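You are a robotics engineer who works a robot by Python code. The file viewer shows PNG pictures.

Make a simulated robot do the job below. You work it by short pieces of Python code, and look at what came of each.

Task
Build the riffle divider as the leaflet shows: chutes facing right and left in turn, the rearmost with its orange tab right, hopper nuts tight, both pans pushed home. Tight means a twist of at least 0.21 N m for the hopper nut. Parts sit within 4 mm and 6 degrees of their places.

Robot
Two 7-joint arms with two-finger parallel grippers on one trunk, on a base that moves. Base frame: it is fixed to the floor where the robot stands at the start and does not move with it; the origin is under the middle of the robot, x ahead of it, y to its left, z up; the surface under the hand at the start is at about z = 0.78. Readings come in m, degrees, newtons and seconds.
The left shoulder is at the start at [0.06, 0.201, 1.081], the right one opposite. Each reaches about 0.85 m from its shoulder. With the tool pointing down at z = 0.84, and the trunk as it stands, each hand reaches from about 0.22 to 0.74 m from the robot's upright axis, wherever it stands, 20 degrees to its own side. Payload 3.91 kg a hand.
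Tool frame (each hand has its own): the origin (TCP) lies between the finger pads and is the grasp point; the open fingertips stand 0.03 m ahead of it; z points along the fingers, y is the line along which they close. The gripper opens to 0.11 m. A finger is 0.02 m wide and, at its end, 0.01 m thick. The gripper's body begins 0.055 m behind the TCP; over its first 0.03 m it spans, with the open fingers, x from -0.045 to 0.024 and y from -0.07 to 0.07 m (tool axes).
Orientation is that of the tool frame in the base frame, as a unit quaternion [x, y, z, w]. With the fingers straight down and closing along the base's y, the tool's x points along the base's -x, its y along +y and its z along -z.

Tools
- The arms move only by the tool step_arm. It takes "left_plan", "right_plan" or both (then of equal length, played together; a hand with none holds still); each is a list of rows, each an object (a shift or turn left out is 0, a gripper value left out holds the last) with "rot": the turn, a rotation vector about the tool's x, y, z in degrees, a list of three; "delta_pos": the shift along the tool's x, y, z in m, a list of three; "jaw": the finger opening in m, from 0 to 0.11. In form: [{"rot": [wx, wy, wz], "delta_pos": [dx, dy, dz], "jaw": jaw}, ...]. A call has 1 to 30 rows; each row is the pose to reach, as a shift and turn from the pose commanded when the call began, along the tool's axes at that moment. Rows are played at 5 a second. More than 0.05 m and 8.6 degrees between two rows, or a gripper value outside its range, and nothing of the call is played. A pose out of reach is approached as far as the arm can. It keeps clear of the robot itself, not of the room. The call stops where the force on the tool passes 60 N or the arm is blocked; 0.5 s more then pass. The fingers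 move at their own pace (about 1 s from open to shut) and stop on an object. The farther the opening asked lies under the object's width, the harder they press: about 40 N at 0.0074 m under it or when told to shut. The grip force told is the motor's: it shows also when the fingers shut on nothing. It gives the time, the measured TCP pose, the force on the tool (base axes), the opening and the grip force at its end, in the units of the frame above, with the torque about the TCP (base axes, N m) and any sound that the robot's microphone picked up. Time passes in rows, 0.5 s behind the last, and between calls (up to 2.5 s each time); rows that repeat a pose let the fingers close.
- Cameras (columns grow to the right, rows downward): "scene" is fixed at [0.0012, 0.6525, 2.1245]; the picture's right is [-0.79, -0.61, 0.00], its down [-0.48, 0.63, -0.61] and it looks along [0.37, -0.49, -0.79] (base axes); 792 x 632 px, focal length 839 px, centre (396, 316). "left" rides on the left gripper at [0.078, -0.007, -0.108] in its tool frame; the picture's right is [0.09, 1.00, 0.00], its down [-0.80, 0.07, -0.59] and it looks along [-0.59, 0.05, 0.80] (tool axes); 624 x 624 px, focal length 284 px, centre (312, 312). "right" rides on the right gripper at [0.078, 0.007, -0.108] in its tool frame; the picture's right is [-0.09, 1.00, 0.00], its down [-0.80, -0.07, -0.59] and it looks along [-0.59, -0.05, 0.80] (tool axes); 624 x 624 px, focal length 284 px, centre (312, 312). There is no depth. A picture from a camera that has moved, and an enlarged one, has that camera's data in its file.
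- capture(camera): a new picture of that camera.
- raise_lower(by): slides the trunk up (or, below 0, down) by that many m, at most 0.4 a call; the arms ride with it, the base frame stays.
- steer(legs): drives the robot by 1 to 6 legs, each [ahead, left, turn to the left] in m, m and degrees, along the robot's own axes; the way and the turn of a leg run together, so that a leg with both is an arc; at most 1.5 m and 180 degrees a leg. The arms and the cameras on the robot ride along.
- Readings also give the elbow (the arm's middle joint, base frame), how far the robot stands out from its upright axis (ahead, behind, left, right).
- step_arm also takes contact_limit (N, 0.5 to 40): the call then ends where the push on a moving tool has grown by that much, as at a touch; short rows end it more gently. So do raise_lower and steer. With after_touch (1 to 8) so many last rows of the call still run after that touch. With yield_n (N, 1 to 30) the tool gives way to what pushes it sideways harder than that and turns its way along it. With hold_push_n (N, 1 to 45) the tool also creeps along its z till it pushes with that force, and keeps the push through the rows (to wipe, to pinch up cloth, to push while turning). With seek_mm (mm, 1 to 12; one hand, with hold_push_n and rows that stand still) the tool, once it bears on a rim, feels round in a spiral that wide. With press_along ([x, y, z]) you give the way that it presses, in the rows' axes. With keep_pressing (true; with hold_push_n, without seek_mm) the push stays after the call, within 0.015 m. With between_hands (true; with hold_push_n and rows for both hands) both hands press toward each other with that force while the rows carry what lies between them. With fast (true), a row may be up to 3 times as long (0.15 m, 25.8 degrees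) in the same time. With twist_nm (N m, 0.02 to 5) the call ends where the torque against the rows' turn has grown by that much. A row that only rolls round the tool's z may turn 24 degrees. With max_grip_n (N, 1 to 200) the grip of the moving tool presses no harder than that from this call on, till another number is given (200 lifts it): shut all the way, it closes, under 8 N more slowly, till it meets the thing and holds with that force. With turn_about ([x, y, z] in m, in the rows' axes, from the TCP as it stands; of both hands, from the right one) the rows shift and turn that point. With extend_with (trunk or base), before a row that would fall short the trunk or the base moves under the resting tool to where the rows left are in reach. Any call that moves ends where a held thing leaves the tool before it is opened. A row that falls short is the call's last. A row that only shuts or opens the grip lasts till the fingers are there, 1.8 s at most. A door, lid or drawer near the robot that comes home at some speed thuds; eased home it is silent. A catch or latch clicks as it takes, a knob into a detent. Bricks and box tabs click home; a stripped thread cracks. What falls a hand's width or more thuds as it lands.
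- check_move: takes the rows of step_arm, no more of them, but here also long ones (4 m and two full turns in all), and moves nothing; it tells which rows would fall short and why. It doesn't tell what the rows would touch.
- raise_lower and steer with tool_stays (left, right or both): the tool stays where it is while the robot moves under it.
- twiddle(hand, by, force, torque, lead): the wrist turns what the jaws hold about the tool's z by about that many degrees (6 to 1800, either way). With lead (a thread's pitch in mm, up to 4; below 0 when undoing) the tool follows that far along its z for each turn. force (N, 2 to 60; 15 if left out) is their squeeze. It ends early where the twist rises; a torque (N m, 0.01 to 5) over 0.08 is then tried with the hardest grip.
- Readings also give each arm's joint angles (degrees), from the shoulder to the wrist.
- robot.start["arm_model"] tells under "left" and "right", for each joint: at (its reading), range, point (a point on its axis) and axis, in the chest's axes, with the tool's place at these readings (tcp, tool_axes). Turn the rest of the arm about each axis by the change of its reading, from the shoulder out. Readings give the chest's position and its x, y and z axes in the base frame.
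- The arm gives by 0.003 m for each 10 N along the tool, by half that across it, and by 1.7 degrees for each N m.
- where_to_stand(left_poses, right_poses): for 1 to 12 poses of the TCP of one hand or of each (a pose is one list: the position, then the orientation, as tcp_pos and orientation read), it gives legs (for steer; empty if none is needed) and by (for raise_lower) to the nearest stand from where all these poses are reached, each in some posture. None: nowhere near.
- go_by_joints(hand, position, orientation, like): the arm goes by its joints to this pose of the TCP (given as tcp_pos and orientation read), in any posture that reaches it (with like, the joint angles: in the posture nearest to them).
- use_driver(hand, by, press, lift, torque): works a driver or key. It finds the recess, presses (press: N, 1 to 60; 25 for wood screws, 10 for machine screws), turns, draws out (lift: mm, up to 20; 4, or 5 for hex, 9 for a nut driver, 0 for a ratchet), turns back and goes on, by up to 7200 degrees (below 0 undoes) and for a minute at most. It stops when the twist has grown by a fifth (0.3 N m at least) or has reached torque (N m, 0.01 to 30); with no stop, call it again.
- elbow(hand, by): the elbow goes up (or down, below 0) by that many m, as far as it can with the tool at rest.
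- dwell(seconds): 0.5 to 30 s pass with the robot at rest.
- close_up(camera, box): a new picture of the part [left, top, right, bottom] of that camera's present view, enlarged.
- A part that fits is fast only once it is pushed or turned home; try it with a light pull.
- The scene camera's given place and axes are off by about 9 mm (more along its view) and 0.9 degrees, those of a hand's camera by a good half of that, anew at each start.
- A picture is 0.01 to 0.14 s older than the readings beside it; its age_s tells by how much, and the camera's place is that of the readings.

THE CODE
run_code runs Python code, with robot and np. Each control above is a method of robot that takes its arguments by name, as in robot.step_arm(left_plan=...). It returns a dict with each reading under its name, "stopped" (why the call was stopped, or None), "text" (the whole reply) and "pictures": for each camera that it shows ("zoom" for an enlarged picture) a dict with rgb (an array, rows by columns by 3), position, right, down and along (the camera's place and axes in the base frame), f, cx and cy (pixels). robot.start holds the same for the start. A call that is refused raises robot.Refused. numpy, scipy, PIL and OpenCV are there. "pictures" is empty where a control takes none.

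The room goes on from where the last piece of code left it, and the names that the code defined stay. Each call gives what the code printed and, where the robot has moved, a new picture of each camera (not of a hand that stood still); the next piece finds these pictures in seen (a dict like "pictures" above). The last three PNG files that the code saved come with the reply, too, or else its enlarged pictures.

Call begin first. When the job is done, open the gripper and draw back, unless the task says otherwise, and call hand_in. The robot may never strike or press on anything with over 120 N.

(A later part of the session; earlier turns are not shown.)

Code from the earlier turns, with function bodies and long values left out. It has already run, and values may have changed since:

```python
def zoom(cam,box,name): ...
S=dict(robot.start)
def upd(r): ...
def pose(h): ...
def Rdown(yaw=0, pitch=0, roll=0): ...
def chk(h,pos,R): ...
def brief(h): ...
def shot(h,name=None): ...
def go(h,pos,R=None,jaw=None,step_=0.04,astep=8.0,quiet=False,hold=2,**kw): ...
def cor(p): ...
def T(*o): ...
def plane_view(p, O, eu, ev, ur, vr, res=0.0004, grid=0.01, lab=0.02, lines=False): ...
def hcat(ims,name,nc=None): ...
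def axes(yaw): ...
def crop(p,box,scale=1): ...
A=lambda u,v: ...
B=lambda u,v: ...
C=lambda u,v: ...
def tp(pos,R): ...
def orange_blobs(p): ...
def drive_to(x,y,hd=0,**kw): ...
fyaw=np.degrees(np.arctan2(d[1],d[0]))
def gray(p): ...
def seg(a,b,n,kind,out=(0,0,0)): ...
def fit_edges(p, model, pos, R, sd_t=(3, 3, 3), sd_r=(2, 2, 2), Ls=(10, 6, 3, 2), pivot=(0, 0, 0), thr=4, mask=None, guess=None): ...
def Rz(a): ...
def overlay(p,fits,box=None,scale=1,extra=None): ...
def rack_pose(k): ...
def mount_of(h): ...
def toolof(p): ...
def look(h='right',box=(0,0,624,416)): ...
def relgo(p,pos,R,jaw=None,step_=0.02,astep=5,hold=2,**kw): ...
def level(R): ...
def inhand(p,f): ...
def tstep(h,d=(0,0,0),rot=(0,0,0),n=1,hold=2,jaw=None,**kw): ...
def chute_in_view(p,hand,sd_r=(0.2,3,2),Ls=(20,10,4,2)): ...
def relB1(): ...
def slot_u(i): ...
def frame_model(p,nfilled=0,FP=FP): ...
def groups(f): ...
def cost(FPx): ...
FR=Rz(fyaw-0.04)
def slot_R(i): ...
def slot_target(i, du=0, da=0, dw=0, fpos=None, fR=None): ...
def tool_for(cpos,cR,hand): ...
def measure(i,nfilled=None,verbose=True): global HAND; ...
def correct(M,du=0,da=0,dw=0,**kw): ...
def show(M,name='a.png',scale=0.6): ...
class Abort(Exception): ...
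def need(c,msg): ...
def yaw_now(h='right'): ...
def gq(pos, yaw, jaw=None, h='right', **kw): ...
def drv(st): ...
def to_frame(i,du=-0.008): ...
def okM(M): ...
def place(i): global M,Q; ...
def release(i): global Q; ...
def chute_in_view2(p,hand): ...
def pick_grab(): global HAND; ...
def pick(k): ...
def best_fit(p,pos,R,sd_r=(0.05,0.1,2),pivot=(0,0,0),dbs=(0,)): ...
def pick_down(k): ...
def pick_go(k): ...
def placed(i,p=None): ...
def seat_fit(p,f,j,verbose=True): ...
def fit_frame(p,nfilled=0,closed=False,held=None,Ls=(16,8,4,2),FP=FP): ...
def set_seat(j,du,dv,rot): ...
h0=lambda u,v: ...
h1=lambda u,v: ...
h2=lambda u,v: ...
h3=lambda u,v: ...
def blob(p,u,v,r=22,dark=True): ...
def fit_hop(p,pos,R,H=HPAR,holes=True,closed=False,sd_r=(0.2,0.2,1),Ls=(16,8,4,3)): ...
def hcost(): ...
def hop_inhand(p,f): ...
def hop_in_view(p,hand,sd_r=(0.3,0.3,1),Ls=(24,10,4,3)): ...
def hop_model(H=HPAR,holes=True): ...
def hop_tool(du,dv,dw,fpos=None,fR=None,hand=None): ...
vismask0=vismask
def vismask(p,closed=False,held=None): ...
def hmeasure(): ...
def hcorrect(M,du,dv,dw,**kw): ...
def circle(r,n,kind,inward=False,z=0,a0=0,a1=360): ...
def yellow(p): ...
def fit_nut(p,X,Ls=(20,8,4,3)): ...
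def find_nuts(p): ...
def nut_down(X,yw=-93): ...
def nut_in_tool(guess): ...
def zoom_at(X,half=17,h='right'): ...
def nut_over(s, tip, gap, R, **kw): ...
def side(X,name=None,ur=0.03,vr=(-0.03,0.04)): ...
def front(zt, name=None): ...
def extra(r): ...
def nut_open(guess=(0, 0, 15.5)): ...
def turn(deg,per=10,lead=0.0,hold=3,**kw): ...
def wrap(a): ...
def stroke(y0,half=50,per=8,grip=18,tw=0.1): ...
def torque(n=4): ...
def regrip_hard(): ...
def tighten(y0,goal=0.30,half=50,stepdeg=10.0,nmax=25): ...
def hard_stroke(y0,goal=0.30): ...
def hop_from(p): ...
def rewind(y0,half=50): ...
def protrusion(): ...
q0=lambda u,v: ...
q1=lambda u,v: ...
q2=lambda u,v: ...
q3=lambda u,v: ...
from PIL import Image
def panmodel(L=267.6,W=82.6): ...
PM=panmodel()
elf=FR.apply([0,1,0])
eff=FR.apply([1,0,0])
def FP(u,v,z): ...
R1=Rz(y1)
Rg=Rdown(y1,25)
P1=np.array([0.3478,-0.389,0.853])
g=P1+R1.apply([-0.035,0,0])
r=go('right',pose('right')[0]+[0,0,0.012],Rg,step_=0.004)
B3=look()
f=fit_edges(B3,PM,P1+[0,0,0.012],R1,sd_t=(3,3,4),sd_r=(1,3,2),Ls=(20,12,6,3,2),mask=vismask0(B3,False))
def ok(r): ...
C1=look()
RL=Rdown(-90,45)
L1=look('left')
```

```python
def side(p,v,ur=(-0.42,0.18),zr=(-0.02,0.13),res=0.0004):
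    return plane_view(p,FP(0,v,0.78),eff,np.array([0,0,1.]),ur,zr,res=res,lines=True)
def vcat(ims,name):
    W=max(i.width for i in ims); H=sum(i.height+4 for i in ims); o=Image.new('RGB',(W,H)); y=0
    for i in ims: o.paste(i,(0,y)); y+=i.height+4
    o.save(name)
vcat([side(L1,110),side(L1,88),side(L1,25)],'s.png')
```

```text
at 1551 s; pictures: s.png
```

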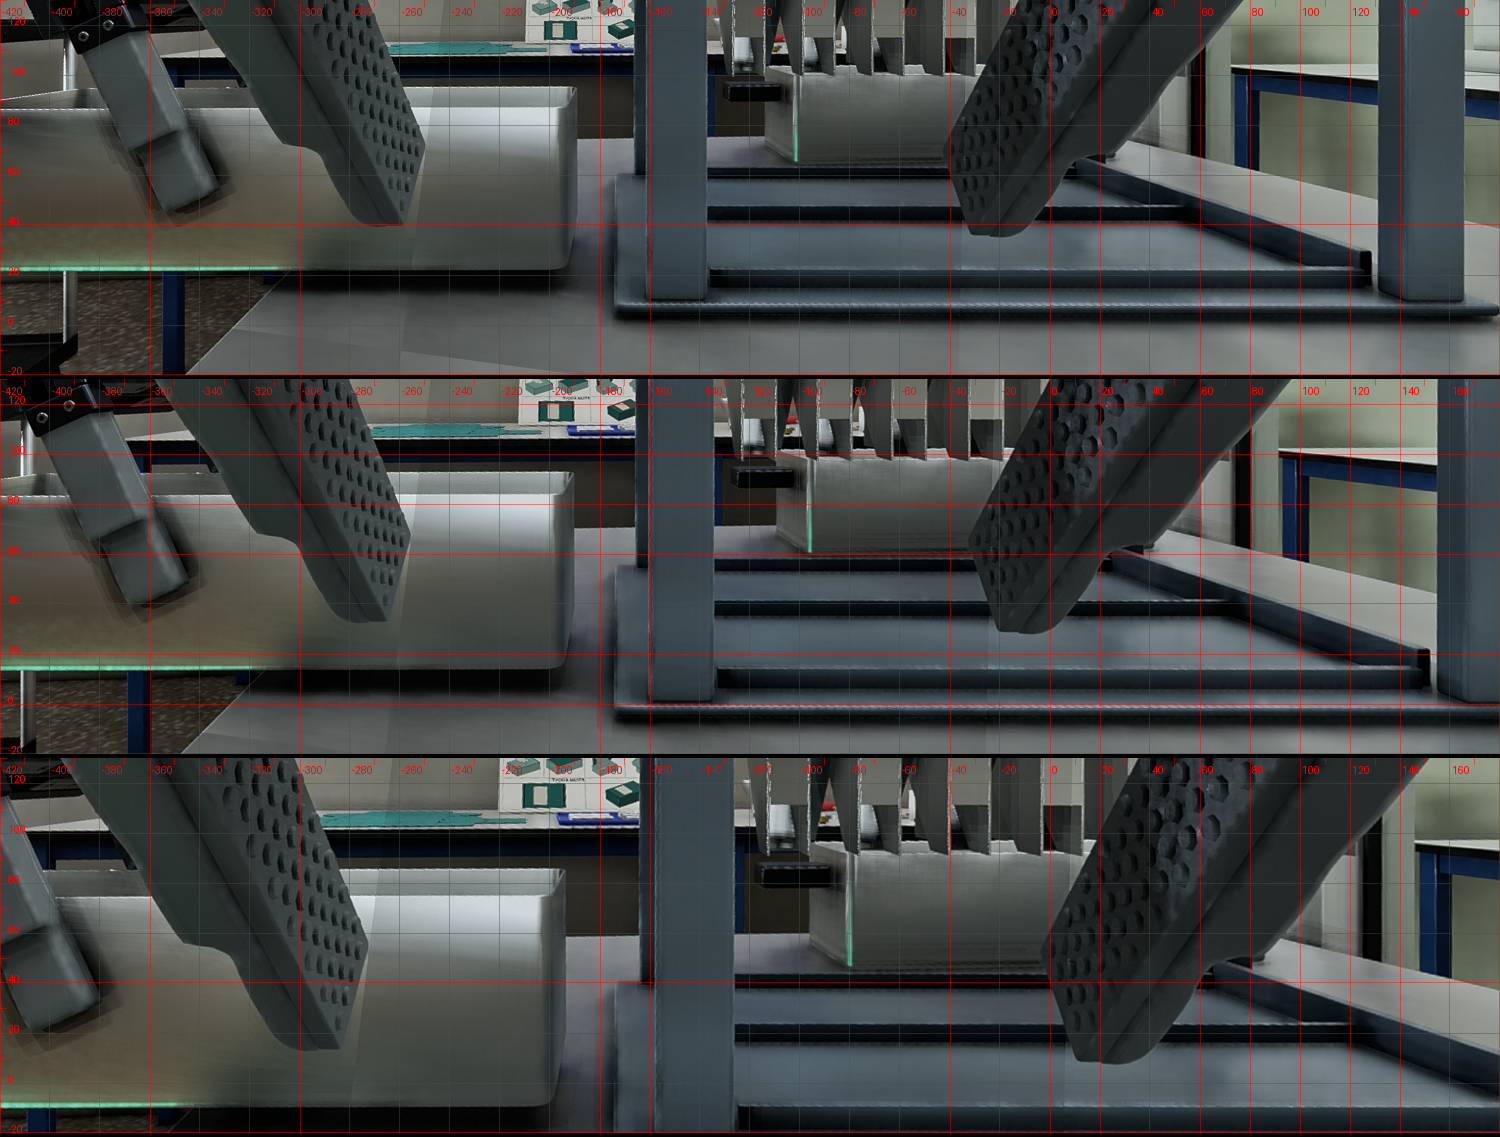

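```python
RP=Rdown(fyaw,25)
ok(go('right',FP(-360,46.2,0.8458),RP,step_=0.005,contact_limit=3))
r=go('right',FP(-290,46.2,0.8458),RP,step_=0.003,contact_limit=3); brief('right')
L2=look('left',(0,208,624,416))
vcat([side(L2,88),side(L2,25)],'s.png')
z=zoom('scene',(470,190,610,320),'z.png')
```

```text
right at [ 0.2439 -0.4177  0.8457] err mm [ 0.3  1.2 -0.1] deg [-0.03  0.04 -0.01] F [0.2, 0.0, -3.2] w 0.084
right at [ 0.3132 -0.4227  0.8443] err mm [-0.3 -0.  -1.5] deg [-0.14  0.05 -0.04] F [0.3, 0.3, -1.7] w 0.084
right p [ 0.3132 -0.4227  0.8443] F [0.3, 0.3, -1.7] T [0.01, 0.02, 0.0] w 0.084 g 39.8 stop None
at 1558 s; pictures: scene, right, s.png, z.png
```

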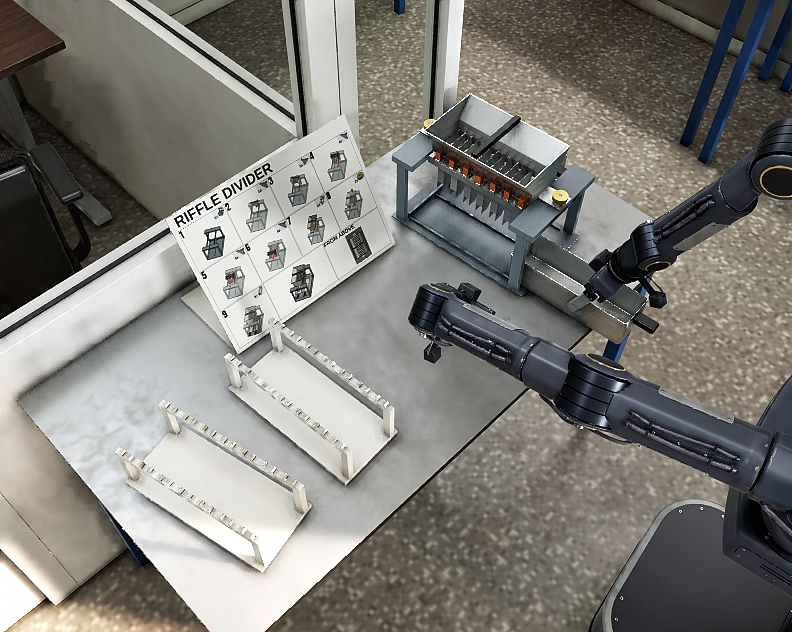

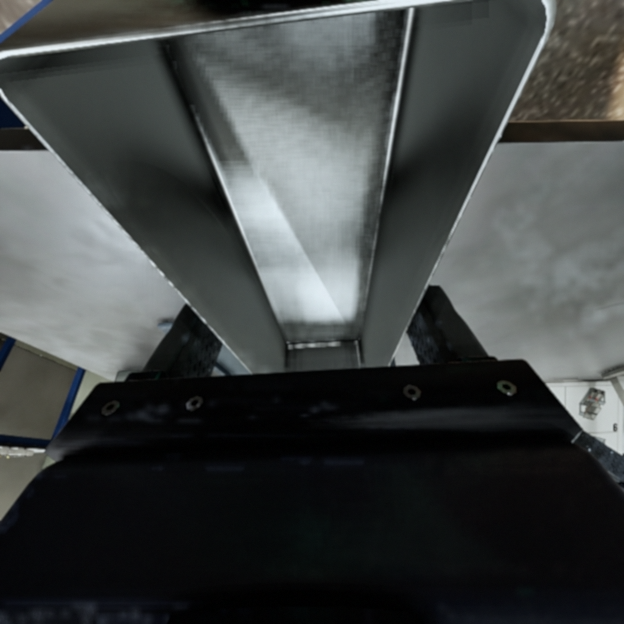

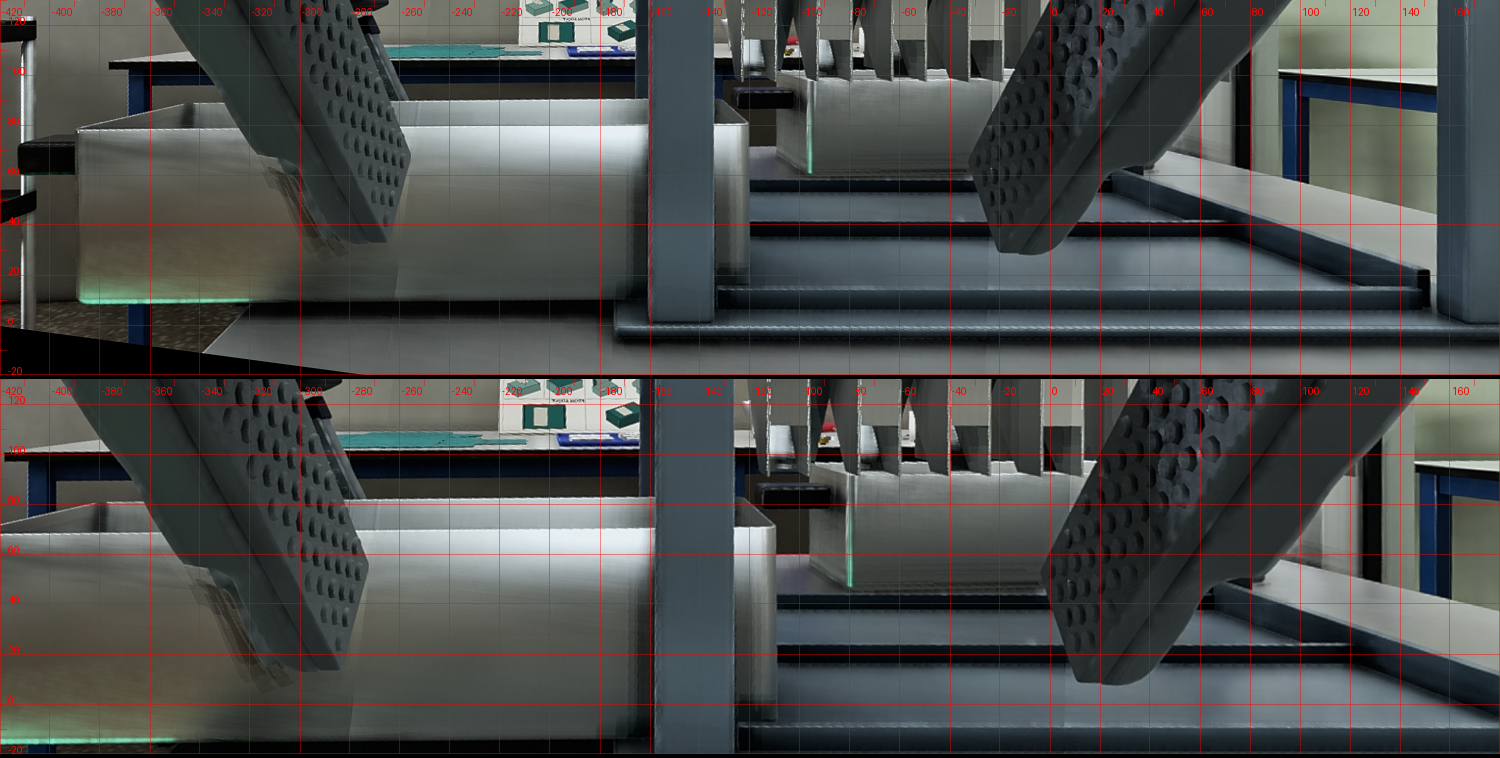

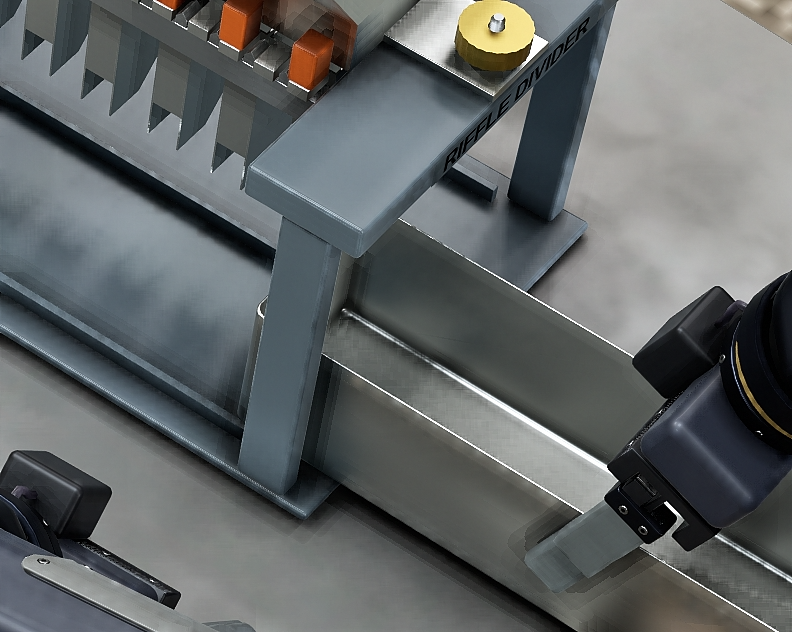

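```python
r=go('right',FP(-215,46.2,0.8455),RP,step_=0.004,contact_limit=3); brief('right')
L2=look('left',(0,208,624,416))
vcat([side(L2,88),side(L2,25)],'s.png')
z=zoom('scene',(470,170,610,300),'z.png')
```

```text
right at [ 0.3901 -0.4264  0.8476] err mm [1.7 0.3 2.1] deg [-0.03  0.04 -0.01] F [0.4, -0.7, -1.9] w 0.084
right p [ 0.3901 -0.4264  0.8476] F [0.4, -0.7, -1.9] T [-0.01, 0.04, 0.01] w 0.084 g 40.0 stop None
at 1562 s; pictures: scene, right, s.png, z.png
```

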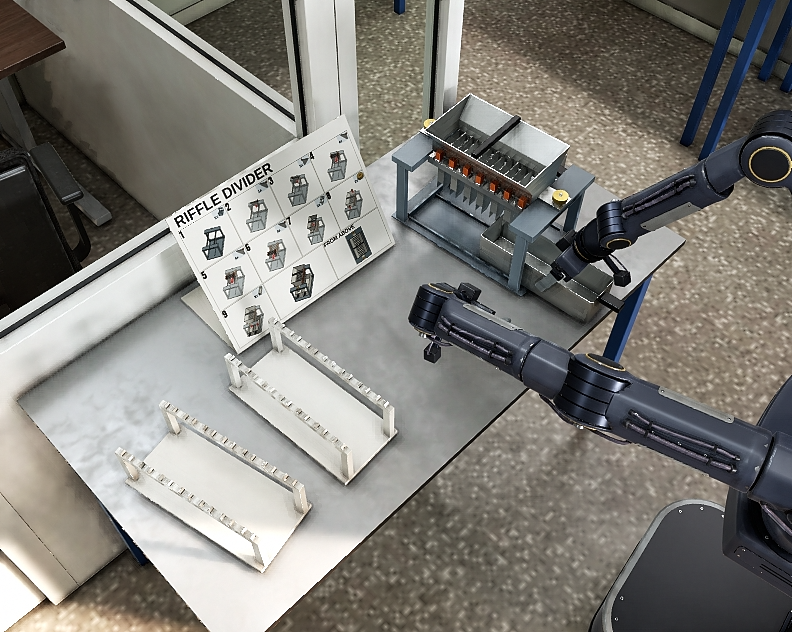

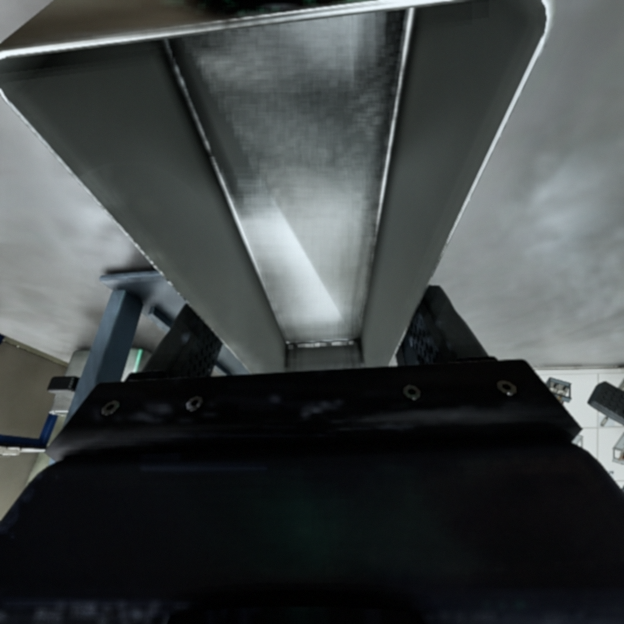

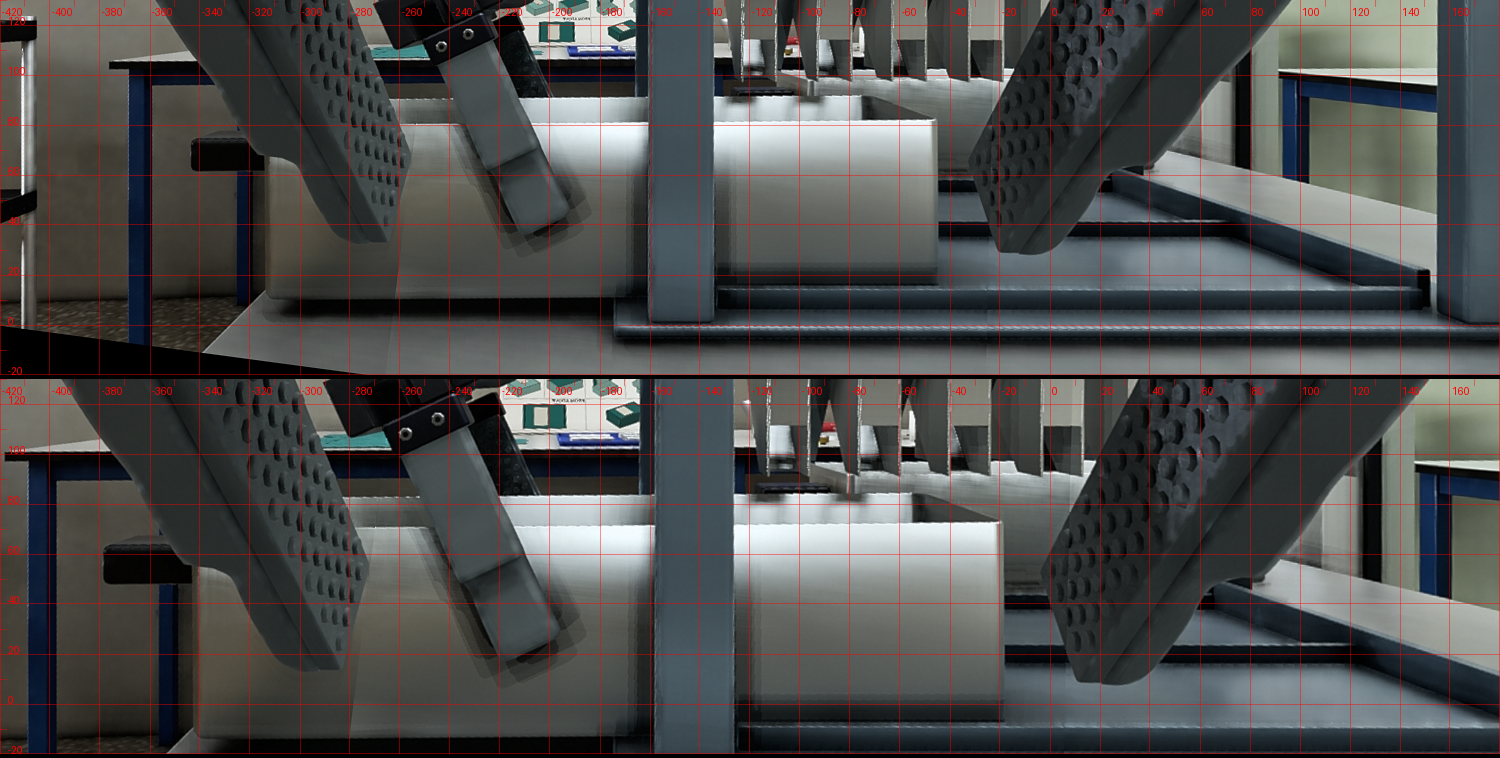

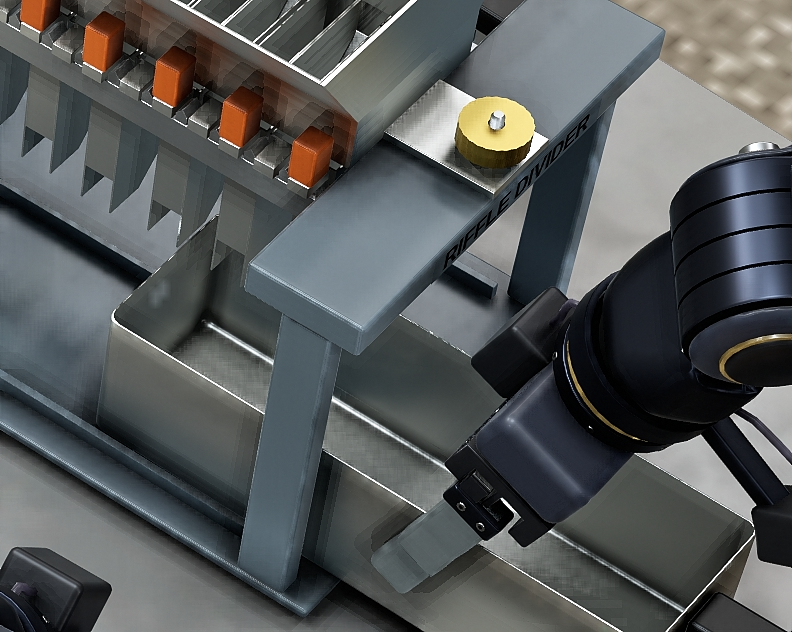

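```python
ok(go('right',FP(-190,46.2,0.8455),RP,step_=0.004,contact_limit=3))
upd(robot.dwell(seconds=0.6)); brief('right')
r=go('right',FP(-190,46.2,0.8405),RP,step_=0.0005,contact_limit=2.5); 
upd(robot.dwell(seconds=0.6)); brief('right')
r=tstep('right',n=1,hold=4,jaw=0.104); brief('right'); print(extra(r))
L2=look('left',(0,208,624,416))
vcat([side(L2,88),side(L2,25)],'s.png')
z=zoom('scene',(470,170,610,300),'z.png')
```

```text
!! stopped in row 8 (right hand): the force on the tool changed by as much as was asked; the commanded pose now lies on the row's line, as far along as the tool got | time: 1564.2
left_tcp_pos: [0.4521, -0.2132, 0.8874]
left_orientation: [0.653, 0.653, -0.27, 0.271]
left_wrist_force: [0.0, 0.1, 0.3]
left_mean force: [-0.53, -0.31, 0.08]
left_torque: [0.01, 0.03, -0.01]
left_width: 0.1102
left_grip_force: 0.1
left_joint angles: [7.8, 88.9, 25.6, 19.0, -0.7, 75.2, -96.6]
left_elbow: [0.1485, -0.0358, 1.1126]
right_tcp_pos: [0.4108, -0.4263, 0.8457]
right_orientat
right at [ 0.4108 -0.4263  0.8457] err mm [-2.6  1.7  0.2] deg [-0.03  0.04 -0.01] F [0.4, 0.0, -2.5] w 0.084
Traceback (most recent call last):
  File "code106", line 2, in <module>
    ok(go('right',FP(-190,46.2,0.8455),RP,step_=0.004,contact_limit=3))
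    ~~^^^^^^^^^^^^^^^^^^^^^^^^^^^^^^^^^^^^^^^^^^^^^^^^^^^^^^^^^^^^^^^^^
  File "code101", line 2, in ok
    def ok(r): need(not r['stopped'],'stopped: %s'%r['stopped']); return r
               ~~~~^^^^^^^^^^^^^^^^^^^^^^^^^^^^^^^^^^^^^^^^^^^^^
  File "code36", line 4, in need
    if not c: raise Abort(msg)
              ^^^^^^^^^^^^^^^^
Abort: stopped: stopped in row 8 (right hand): the force on the tool changed by as much as was asked; the commanded pose now lies on the row's line, as far along as the tool got
at 1564 s; pictures: scene, right
```

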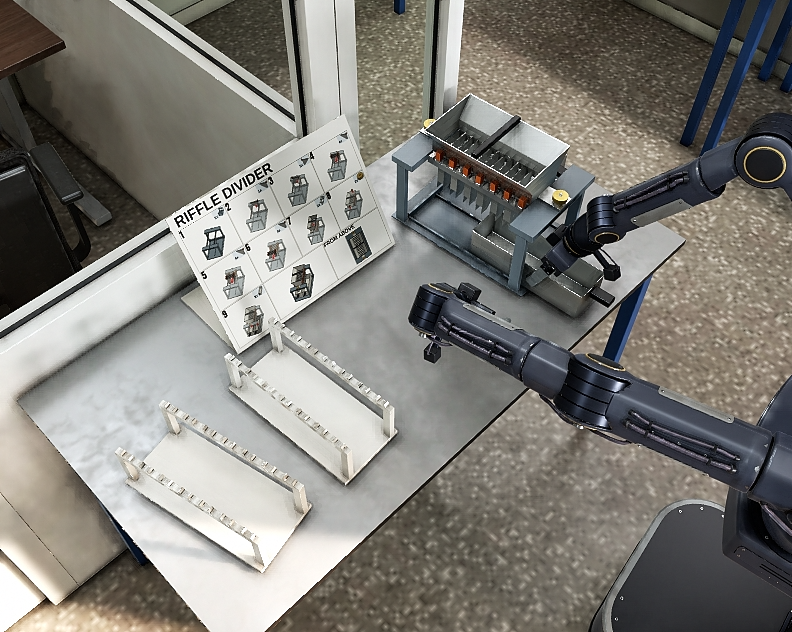

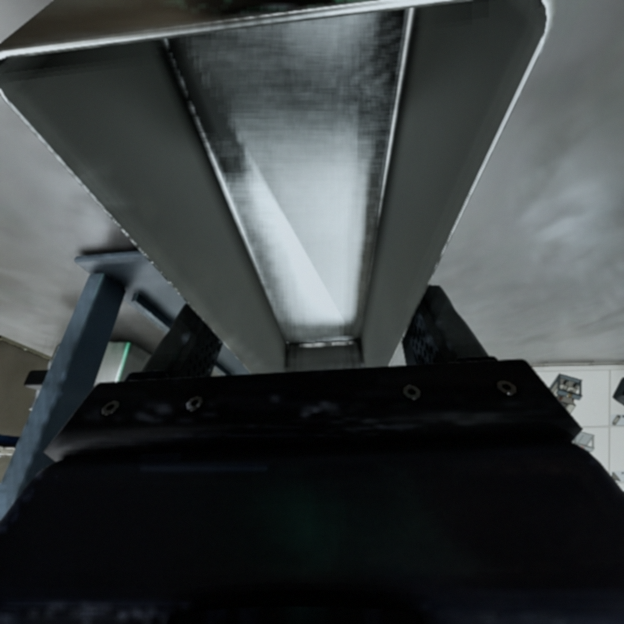

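```python
upd(robot.dwell(seconds=1)); brief('right'); print(S.get('right_mean force'))
L2=look('left',(0,208,624,416))
vcat([side(L2,88),side(L2,25)],'s.png')
z=zoom('scene',(470,170,610,300),'z.png')
```

```text
right p [ 0.4109 -0.4262  0.8459] F [0.6, 0.5, -2.4] T [0.03, 0.07, -0.01] w 0.084 g 39.9 stop None
[-0.12, 0.07, -2.42]
at 1565 s; pictures: scene, s.png, z.png
```

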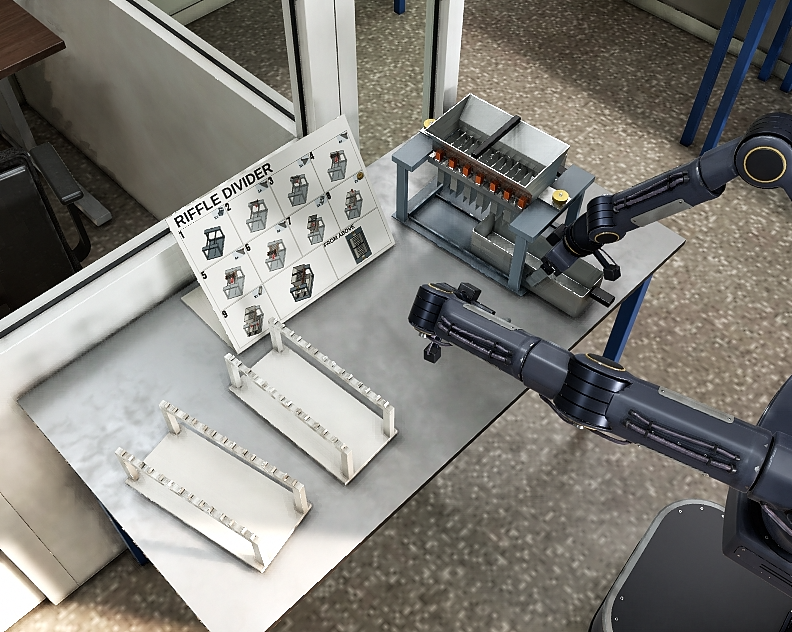

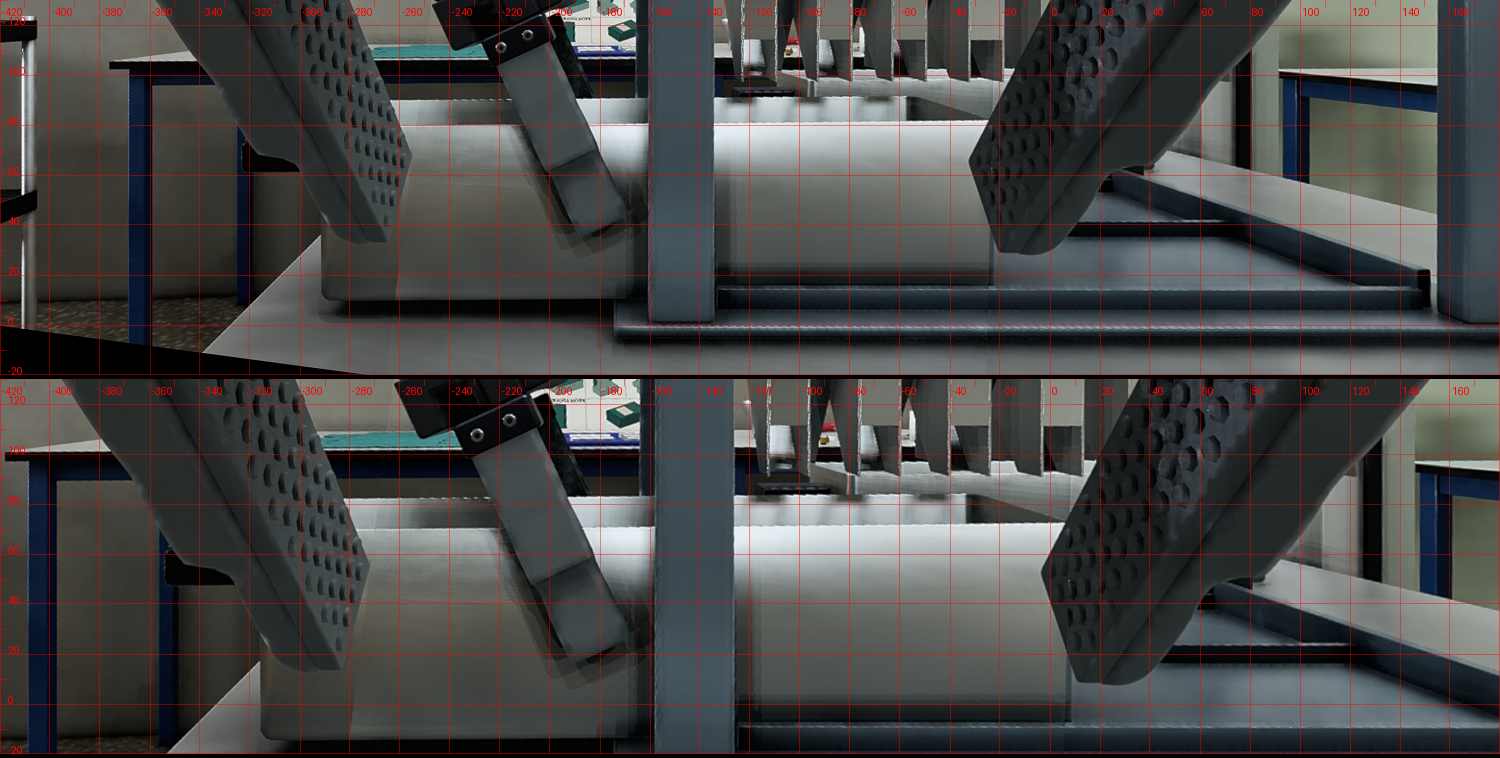

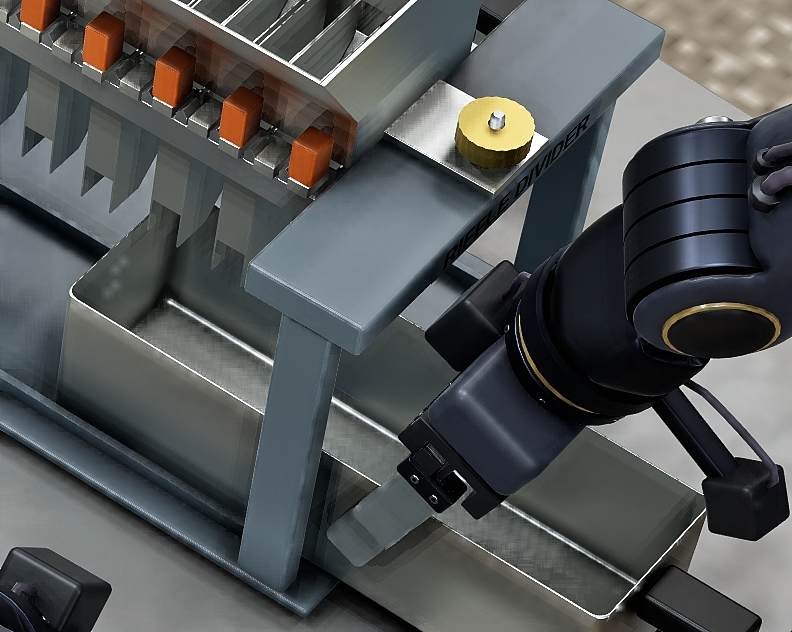

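```python
p0=pose('right')[0]
for k in range(6):
    tstep('right',d=RP.inv().apply([0,0,-0.001]),n=1,hold=4)
    print(np.round(pose('right')[0]-p0,4),S.get('right_mean force'),S['right_torque'])
    if S['right_mean force'][2]>-1.0: break
r=tstep('right',n=1,hold=4,jaw=0.104); brief('right'); print(extra(r))
ok(go('right',pose('right')[0]+FR.apply([-0.05,0,0.075]),RP,step_=0.01,contact_limit=6))
L2=look('left',(0,208,624,416))
vcat([side(L2,88),side(L2,25)],'s.png')
```

```text
[ 0.     -0.0001 -0.0004] [0.22, -0.11, -1.5] [-0.04, 0.03, 0.03]
[ 0.     -0.0001 -0.0004] [-0.74, 0.97, 1.87] [-0.05, 0.04, -0.02]
right p [ 0.4105 -0.4266  0.8456] F [1.0, 0.9, -0.8] T [-0.01, -0.01, 0.04] w 0.1037 g 0.0 stop None
["right joints allow a turn about the tool's z of: [200.0, -230.0]"]
right at [ 0.3614 -0.4252  0.9197] err mm [ 0.8 -1.3 -0.9] deg [-0.12 -0.07 -0.15] F [0.4, -0.2, -0.6] w 0.1037
at 1574 s; pictures: scene, right, s.png
```

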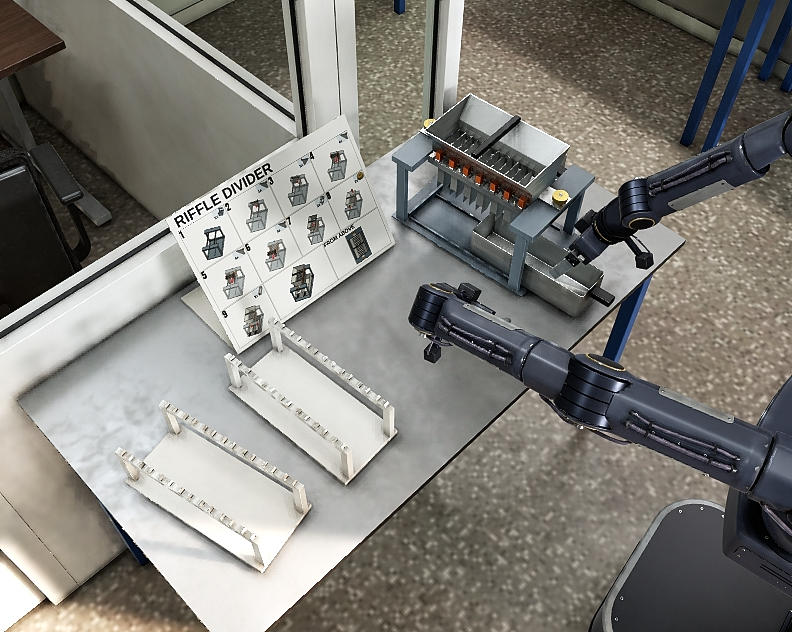

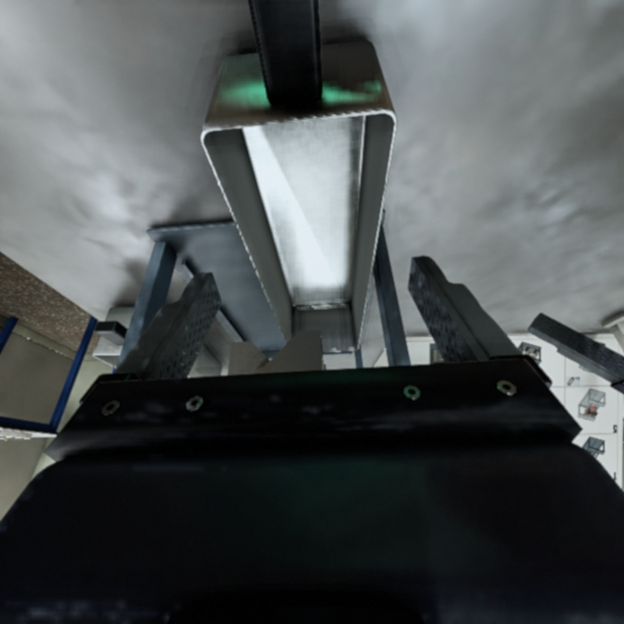

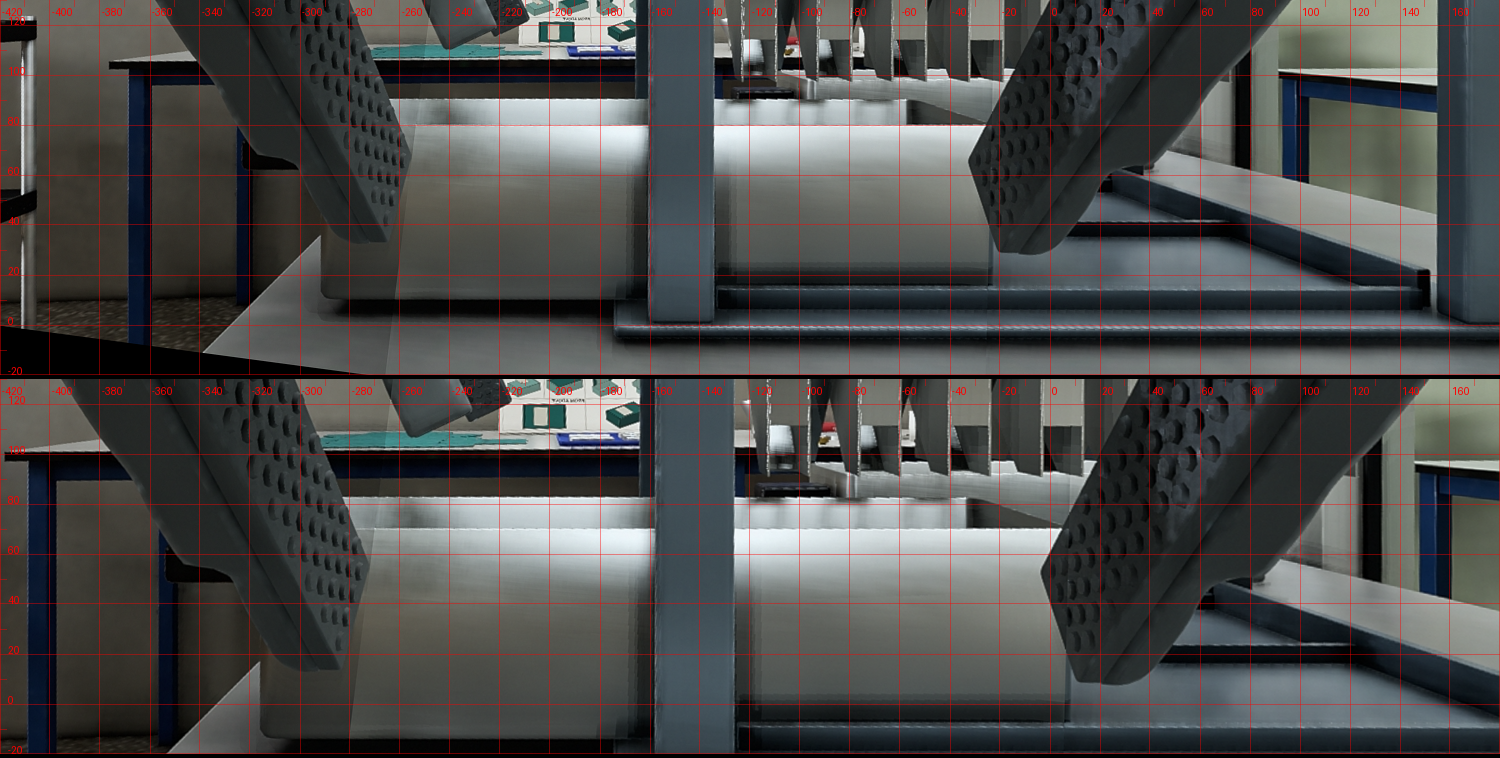

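```python
RQ=Rdown(fyaw,55)
ok(go('right',FP(-385,46.2,0.93),Rdown(fyaw,40),jaw=0.042,step_=0.02,astep=5))
ok(go('right',FP(-385,46.2,0.837),RQ,jaw=0.042,step_=0.01,astep=4,contact_limit=6))
Q1=look()
L2=look('left',(0,208,624,416))
vcat([side(L2,46,ur=(-0.55,0.05))],'s.png')
plane_view(Q1,FP(-291,0,0.78),-elf,np.array([0,0,1.]),(-0.13,0.05),(-0.01,0.1),res=0.0002,lines=True).save('f.png')
```

```text
right at [ 0.2181 -0.4175  0.9289] err mm [-0.5  0.  -1.1] deg [-0.09  0.12 -0.04] F [-0.1, 0.2, -0.1] w 0.0423
right at [ 0.2183 -0.4163  0.8388] err mm [-0.3  1.2  1.8] deg [ 0.1  -0.03 -0.13] F [-0.4, -0.5, -0.1] w 0.0423
at 1581 s; pictures: scene, right, s.png, f.png
```

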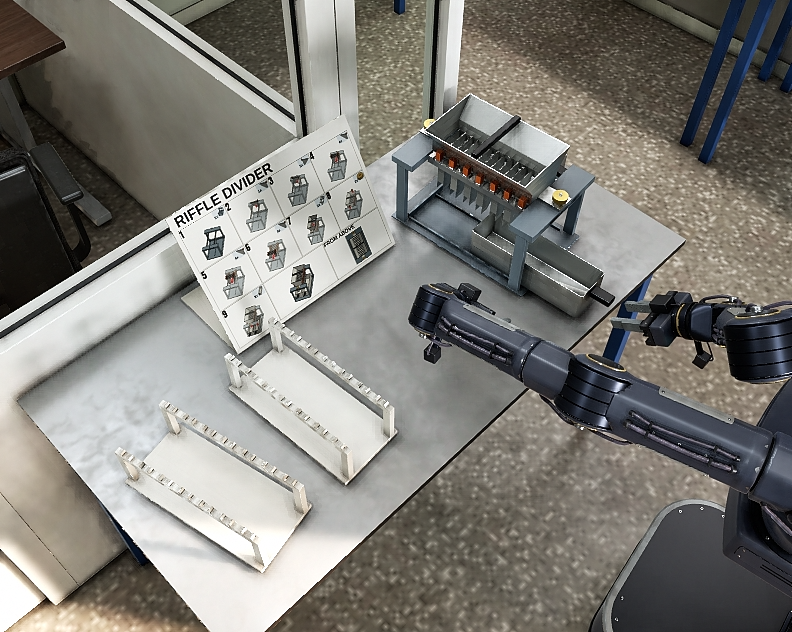

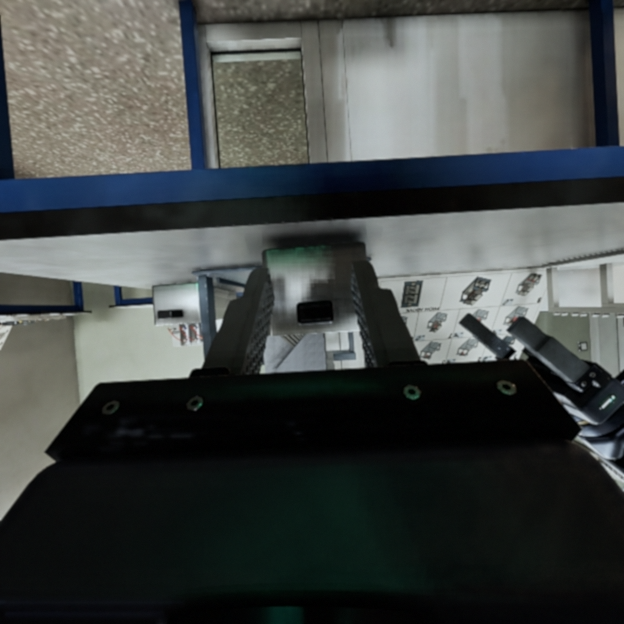

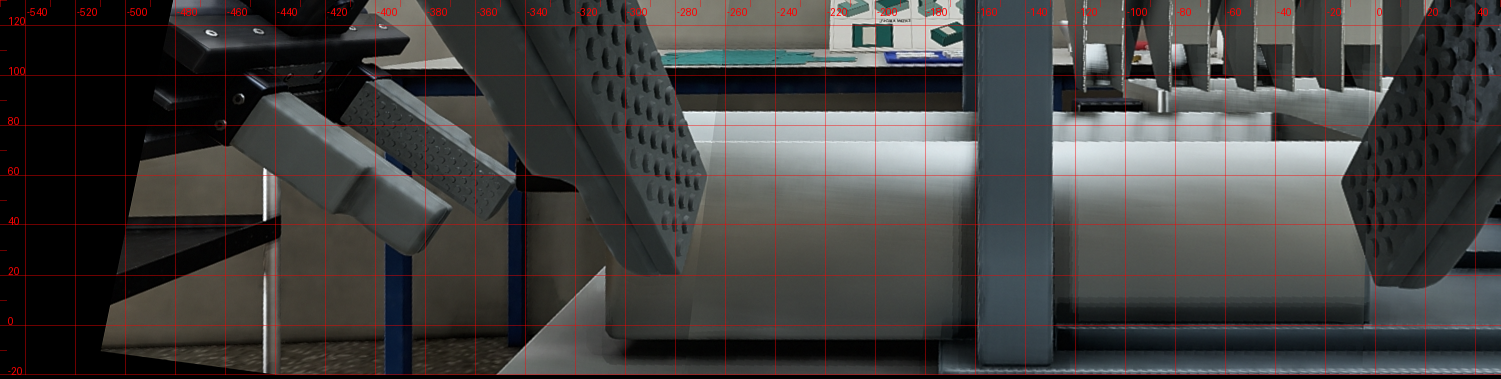

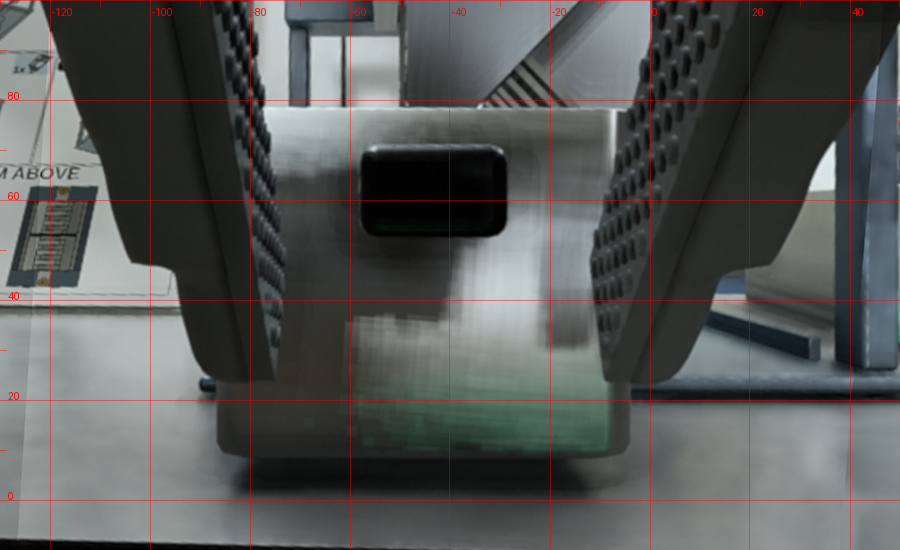

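```python
ok(go('right',FP(-326,46,0.837),RQ,step_=0.004,contact_limit=5))
r=go('right',FP(-250,46,0.837),RQ,step_=0.003,contact_limit=5); print(S.get('right_mean force'),extra(r))
if not r['stopped']:
    r=go('right',FP(-182,46,0.837),RQ,step_=0.003,contact_limit=5); print(S.get('right_mean force'),extra(r))
L2=look('left',(0,208,624,416))
vcat([side(L2,88),side(L2,25)],'s.png')
z=zoom('scene',(380,140,610,320),'z.png')
```

```text
right at [ 0.2784 -0.4203  0.836 ] err mm [ 0.9  0.6 -1. ] deg [ 0.1  -0.03 -0.13] F [-0.1, -0.3, -0.2] w 0.0423
right at [ 0.3535 -0.4259  0.8375] err mm [ 0.1 -0.9  0.5] deg [0.04 0.07 0.48] F [-0.1, 0.1, 1.0] w 0.0423
[-0.52, -0.09, 0.19] ["right joints allow a turn about the tool's z of: [290.0, -270.0]"]
!! stopped in row 11 (right hand): the force on the tool changed by as much as was asked; the commanded pose now lies on the row's line, as far along as the tool got | time: 1592.8
left_tcp_pos: [0.4518, -0.2128, 0.8875]
left_orientation: [0.652, 0.653, -0.271, 0.273]
left_wrist_force: [0.0, 0.5, 0.2]
left_torque: [0.02, 0.01, 0.02]
left_width: 0.1102
left_grip_force: 0.0
left_joint angles: [7.7, 88.7, 25.6, 19.1, -0.7, 75.3, -96.5]
left_elbow: [0.145, -0.0345, 1.1128]
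right_tcp_pos: [0.3799, -0.4262, 0.8365]
right_orientation: [0.02, 0.887, -0.01, 0.461]
right_
right at [ 0.3799 -0.4262  0.8365] err mm [-41.4   2.5  -0.5] deg [0.04 0.07 0.48] F [-0.1, -0.2, 0.1] w 0.0423
[-0.52, -0.09, 0.19] ["right joints allow a turn about the tool's z of: [290.0, -270.0]", "stopped in row 11 (right hand): the force on the tool changed by as much as was asked; the commanded pose now lies on the row's line, as far along as the tool got"]
at 1593 s; pictures: scene, right, s.png, z.png
```

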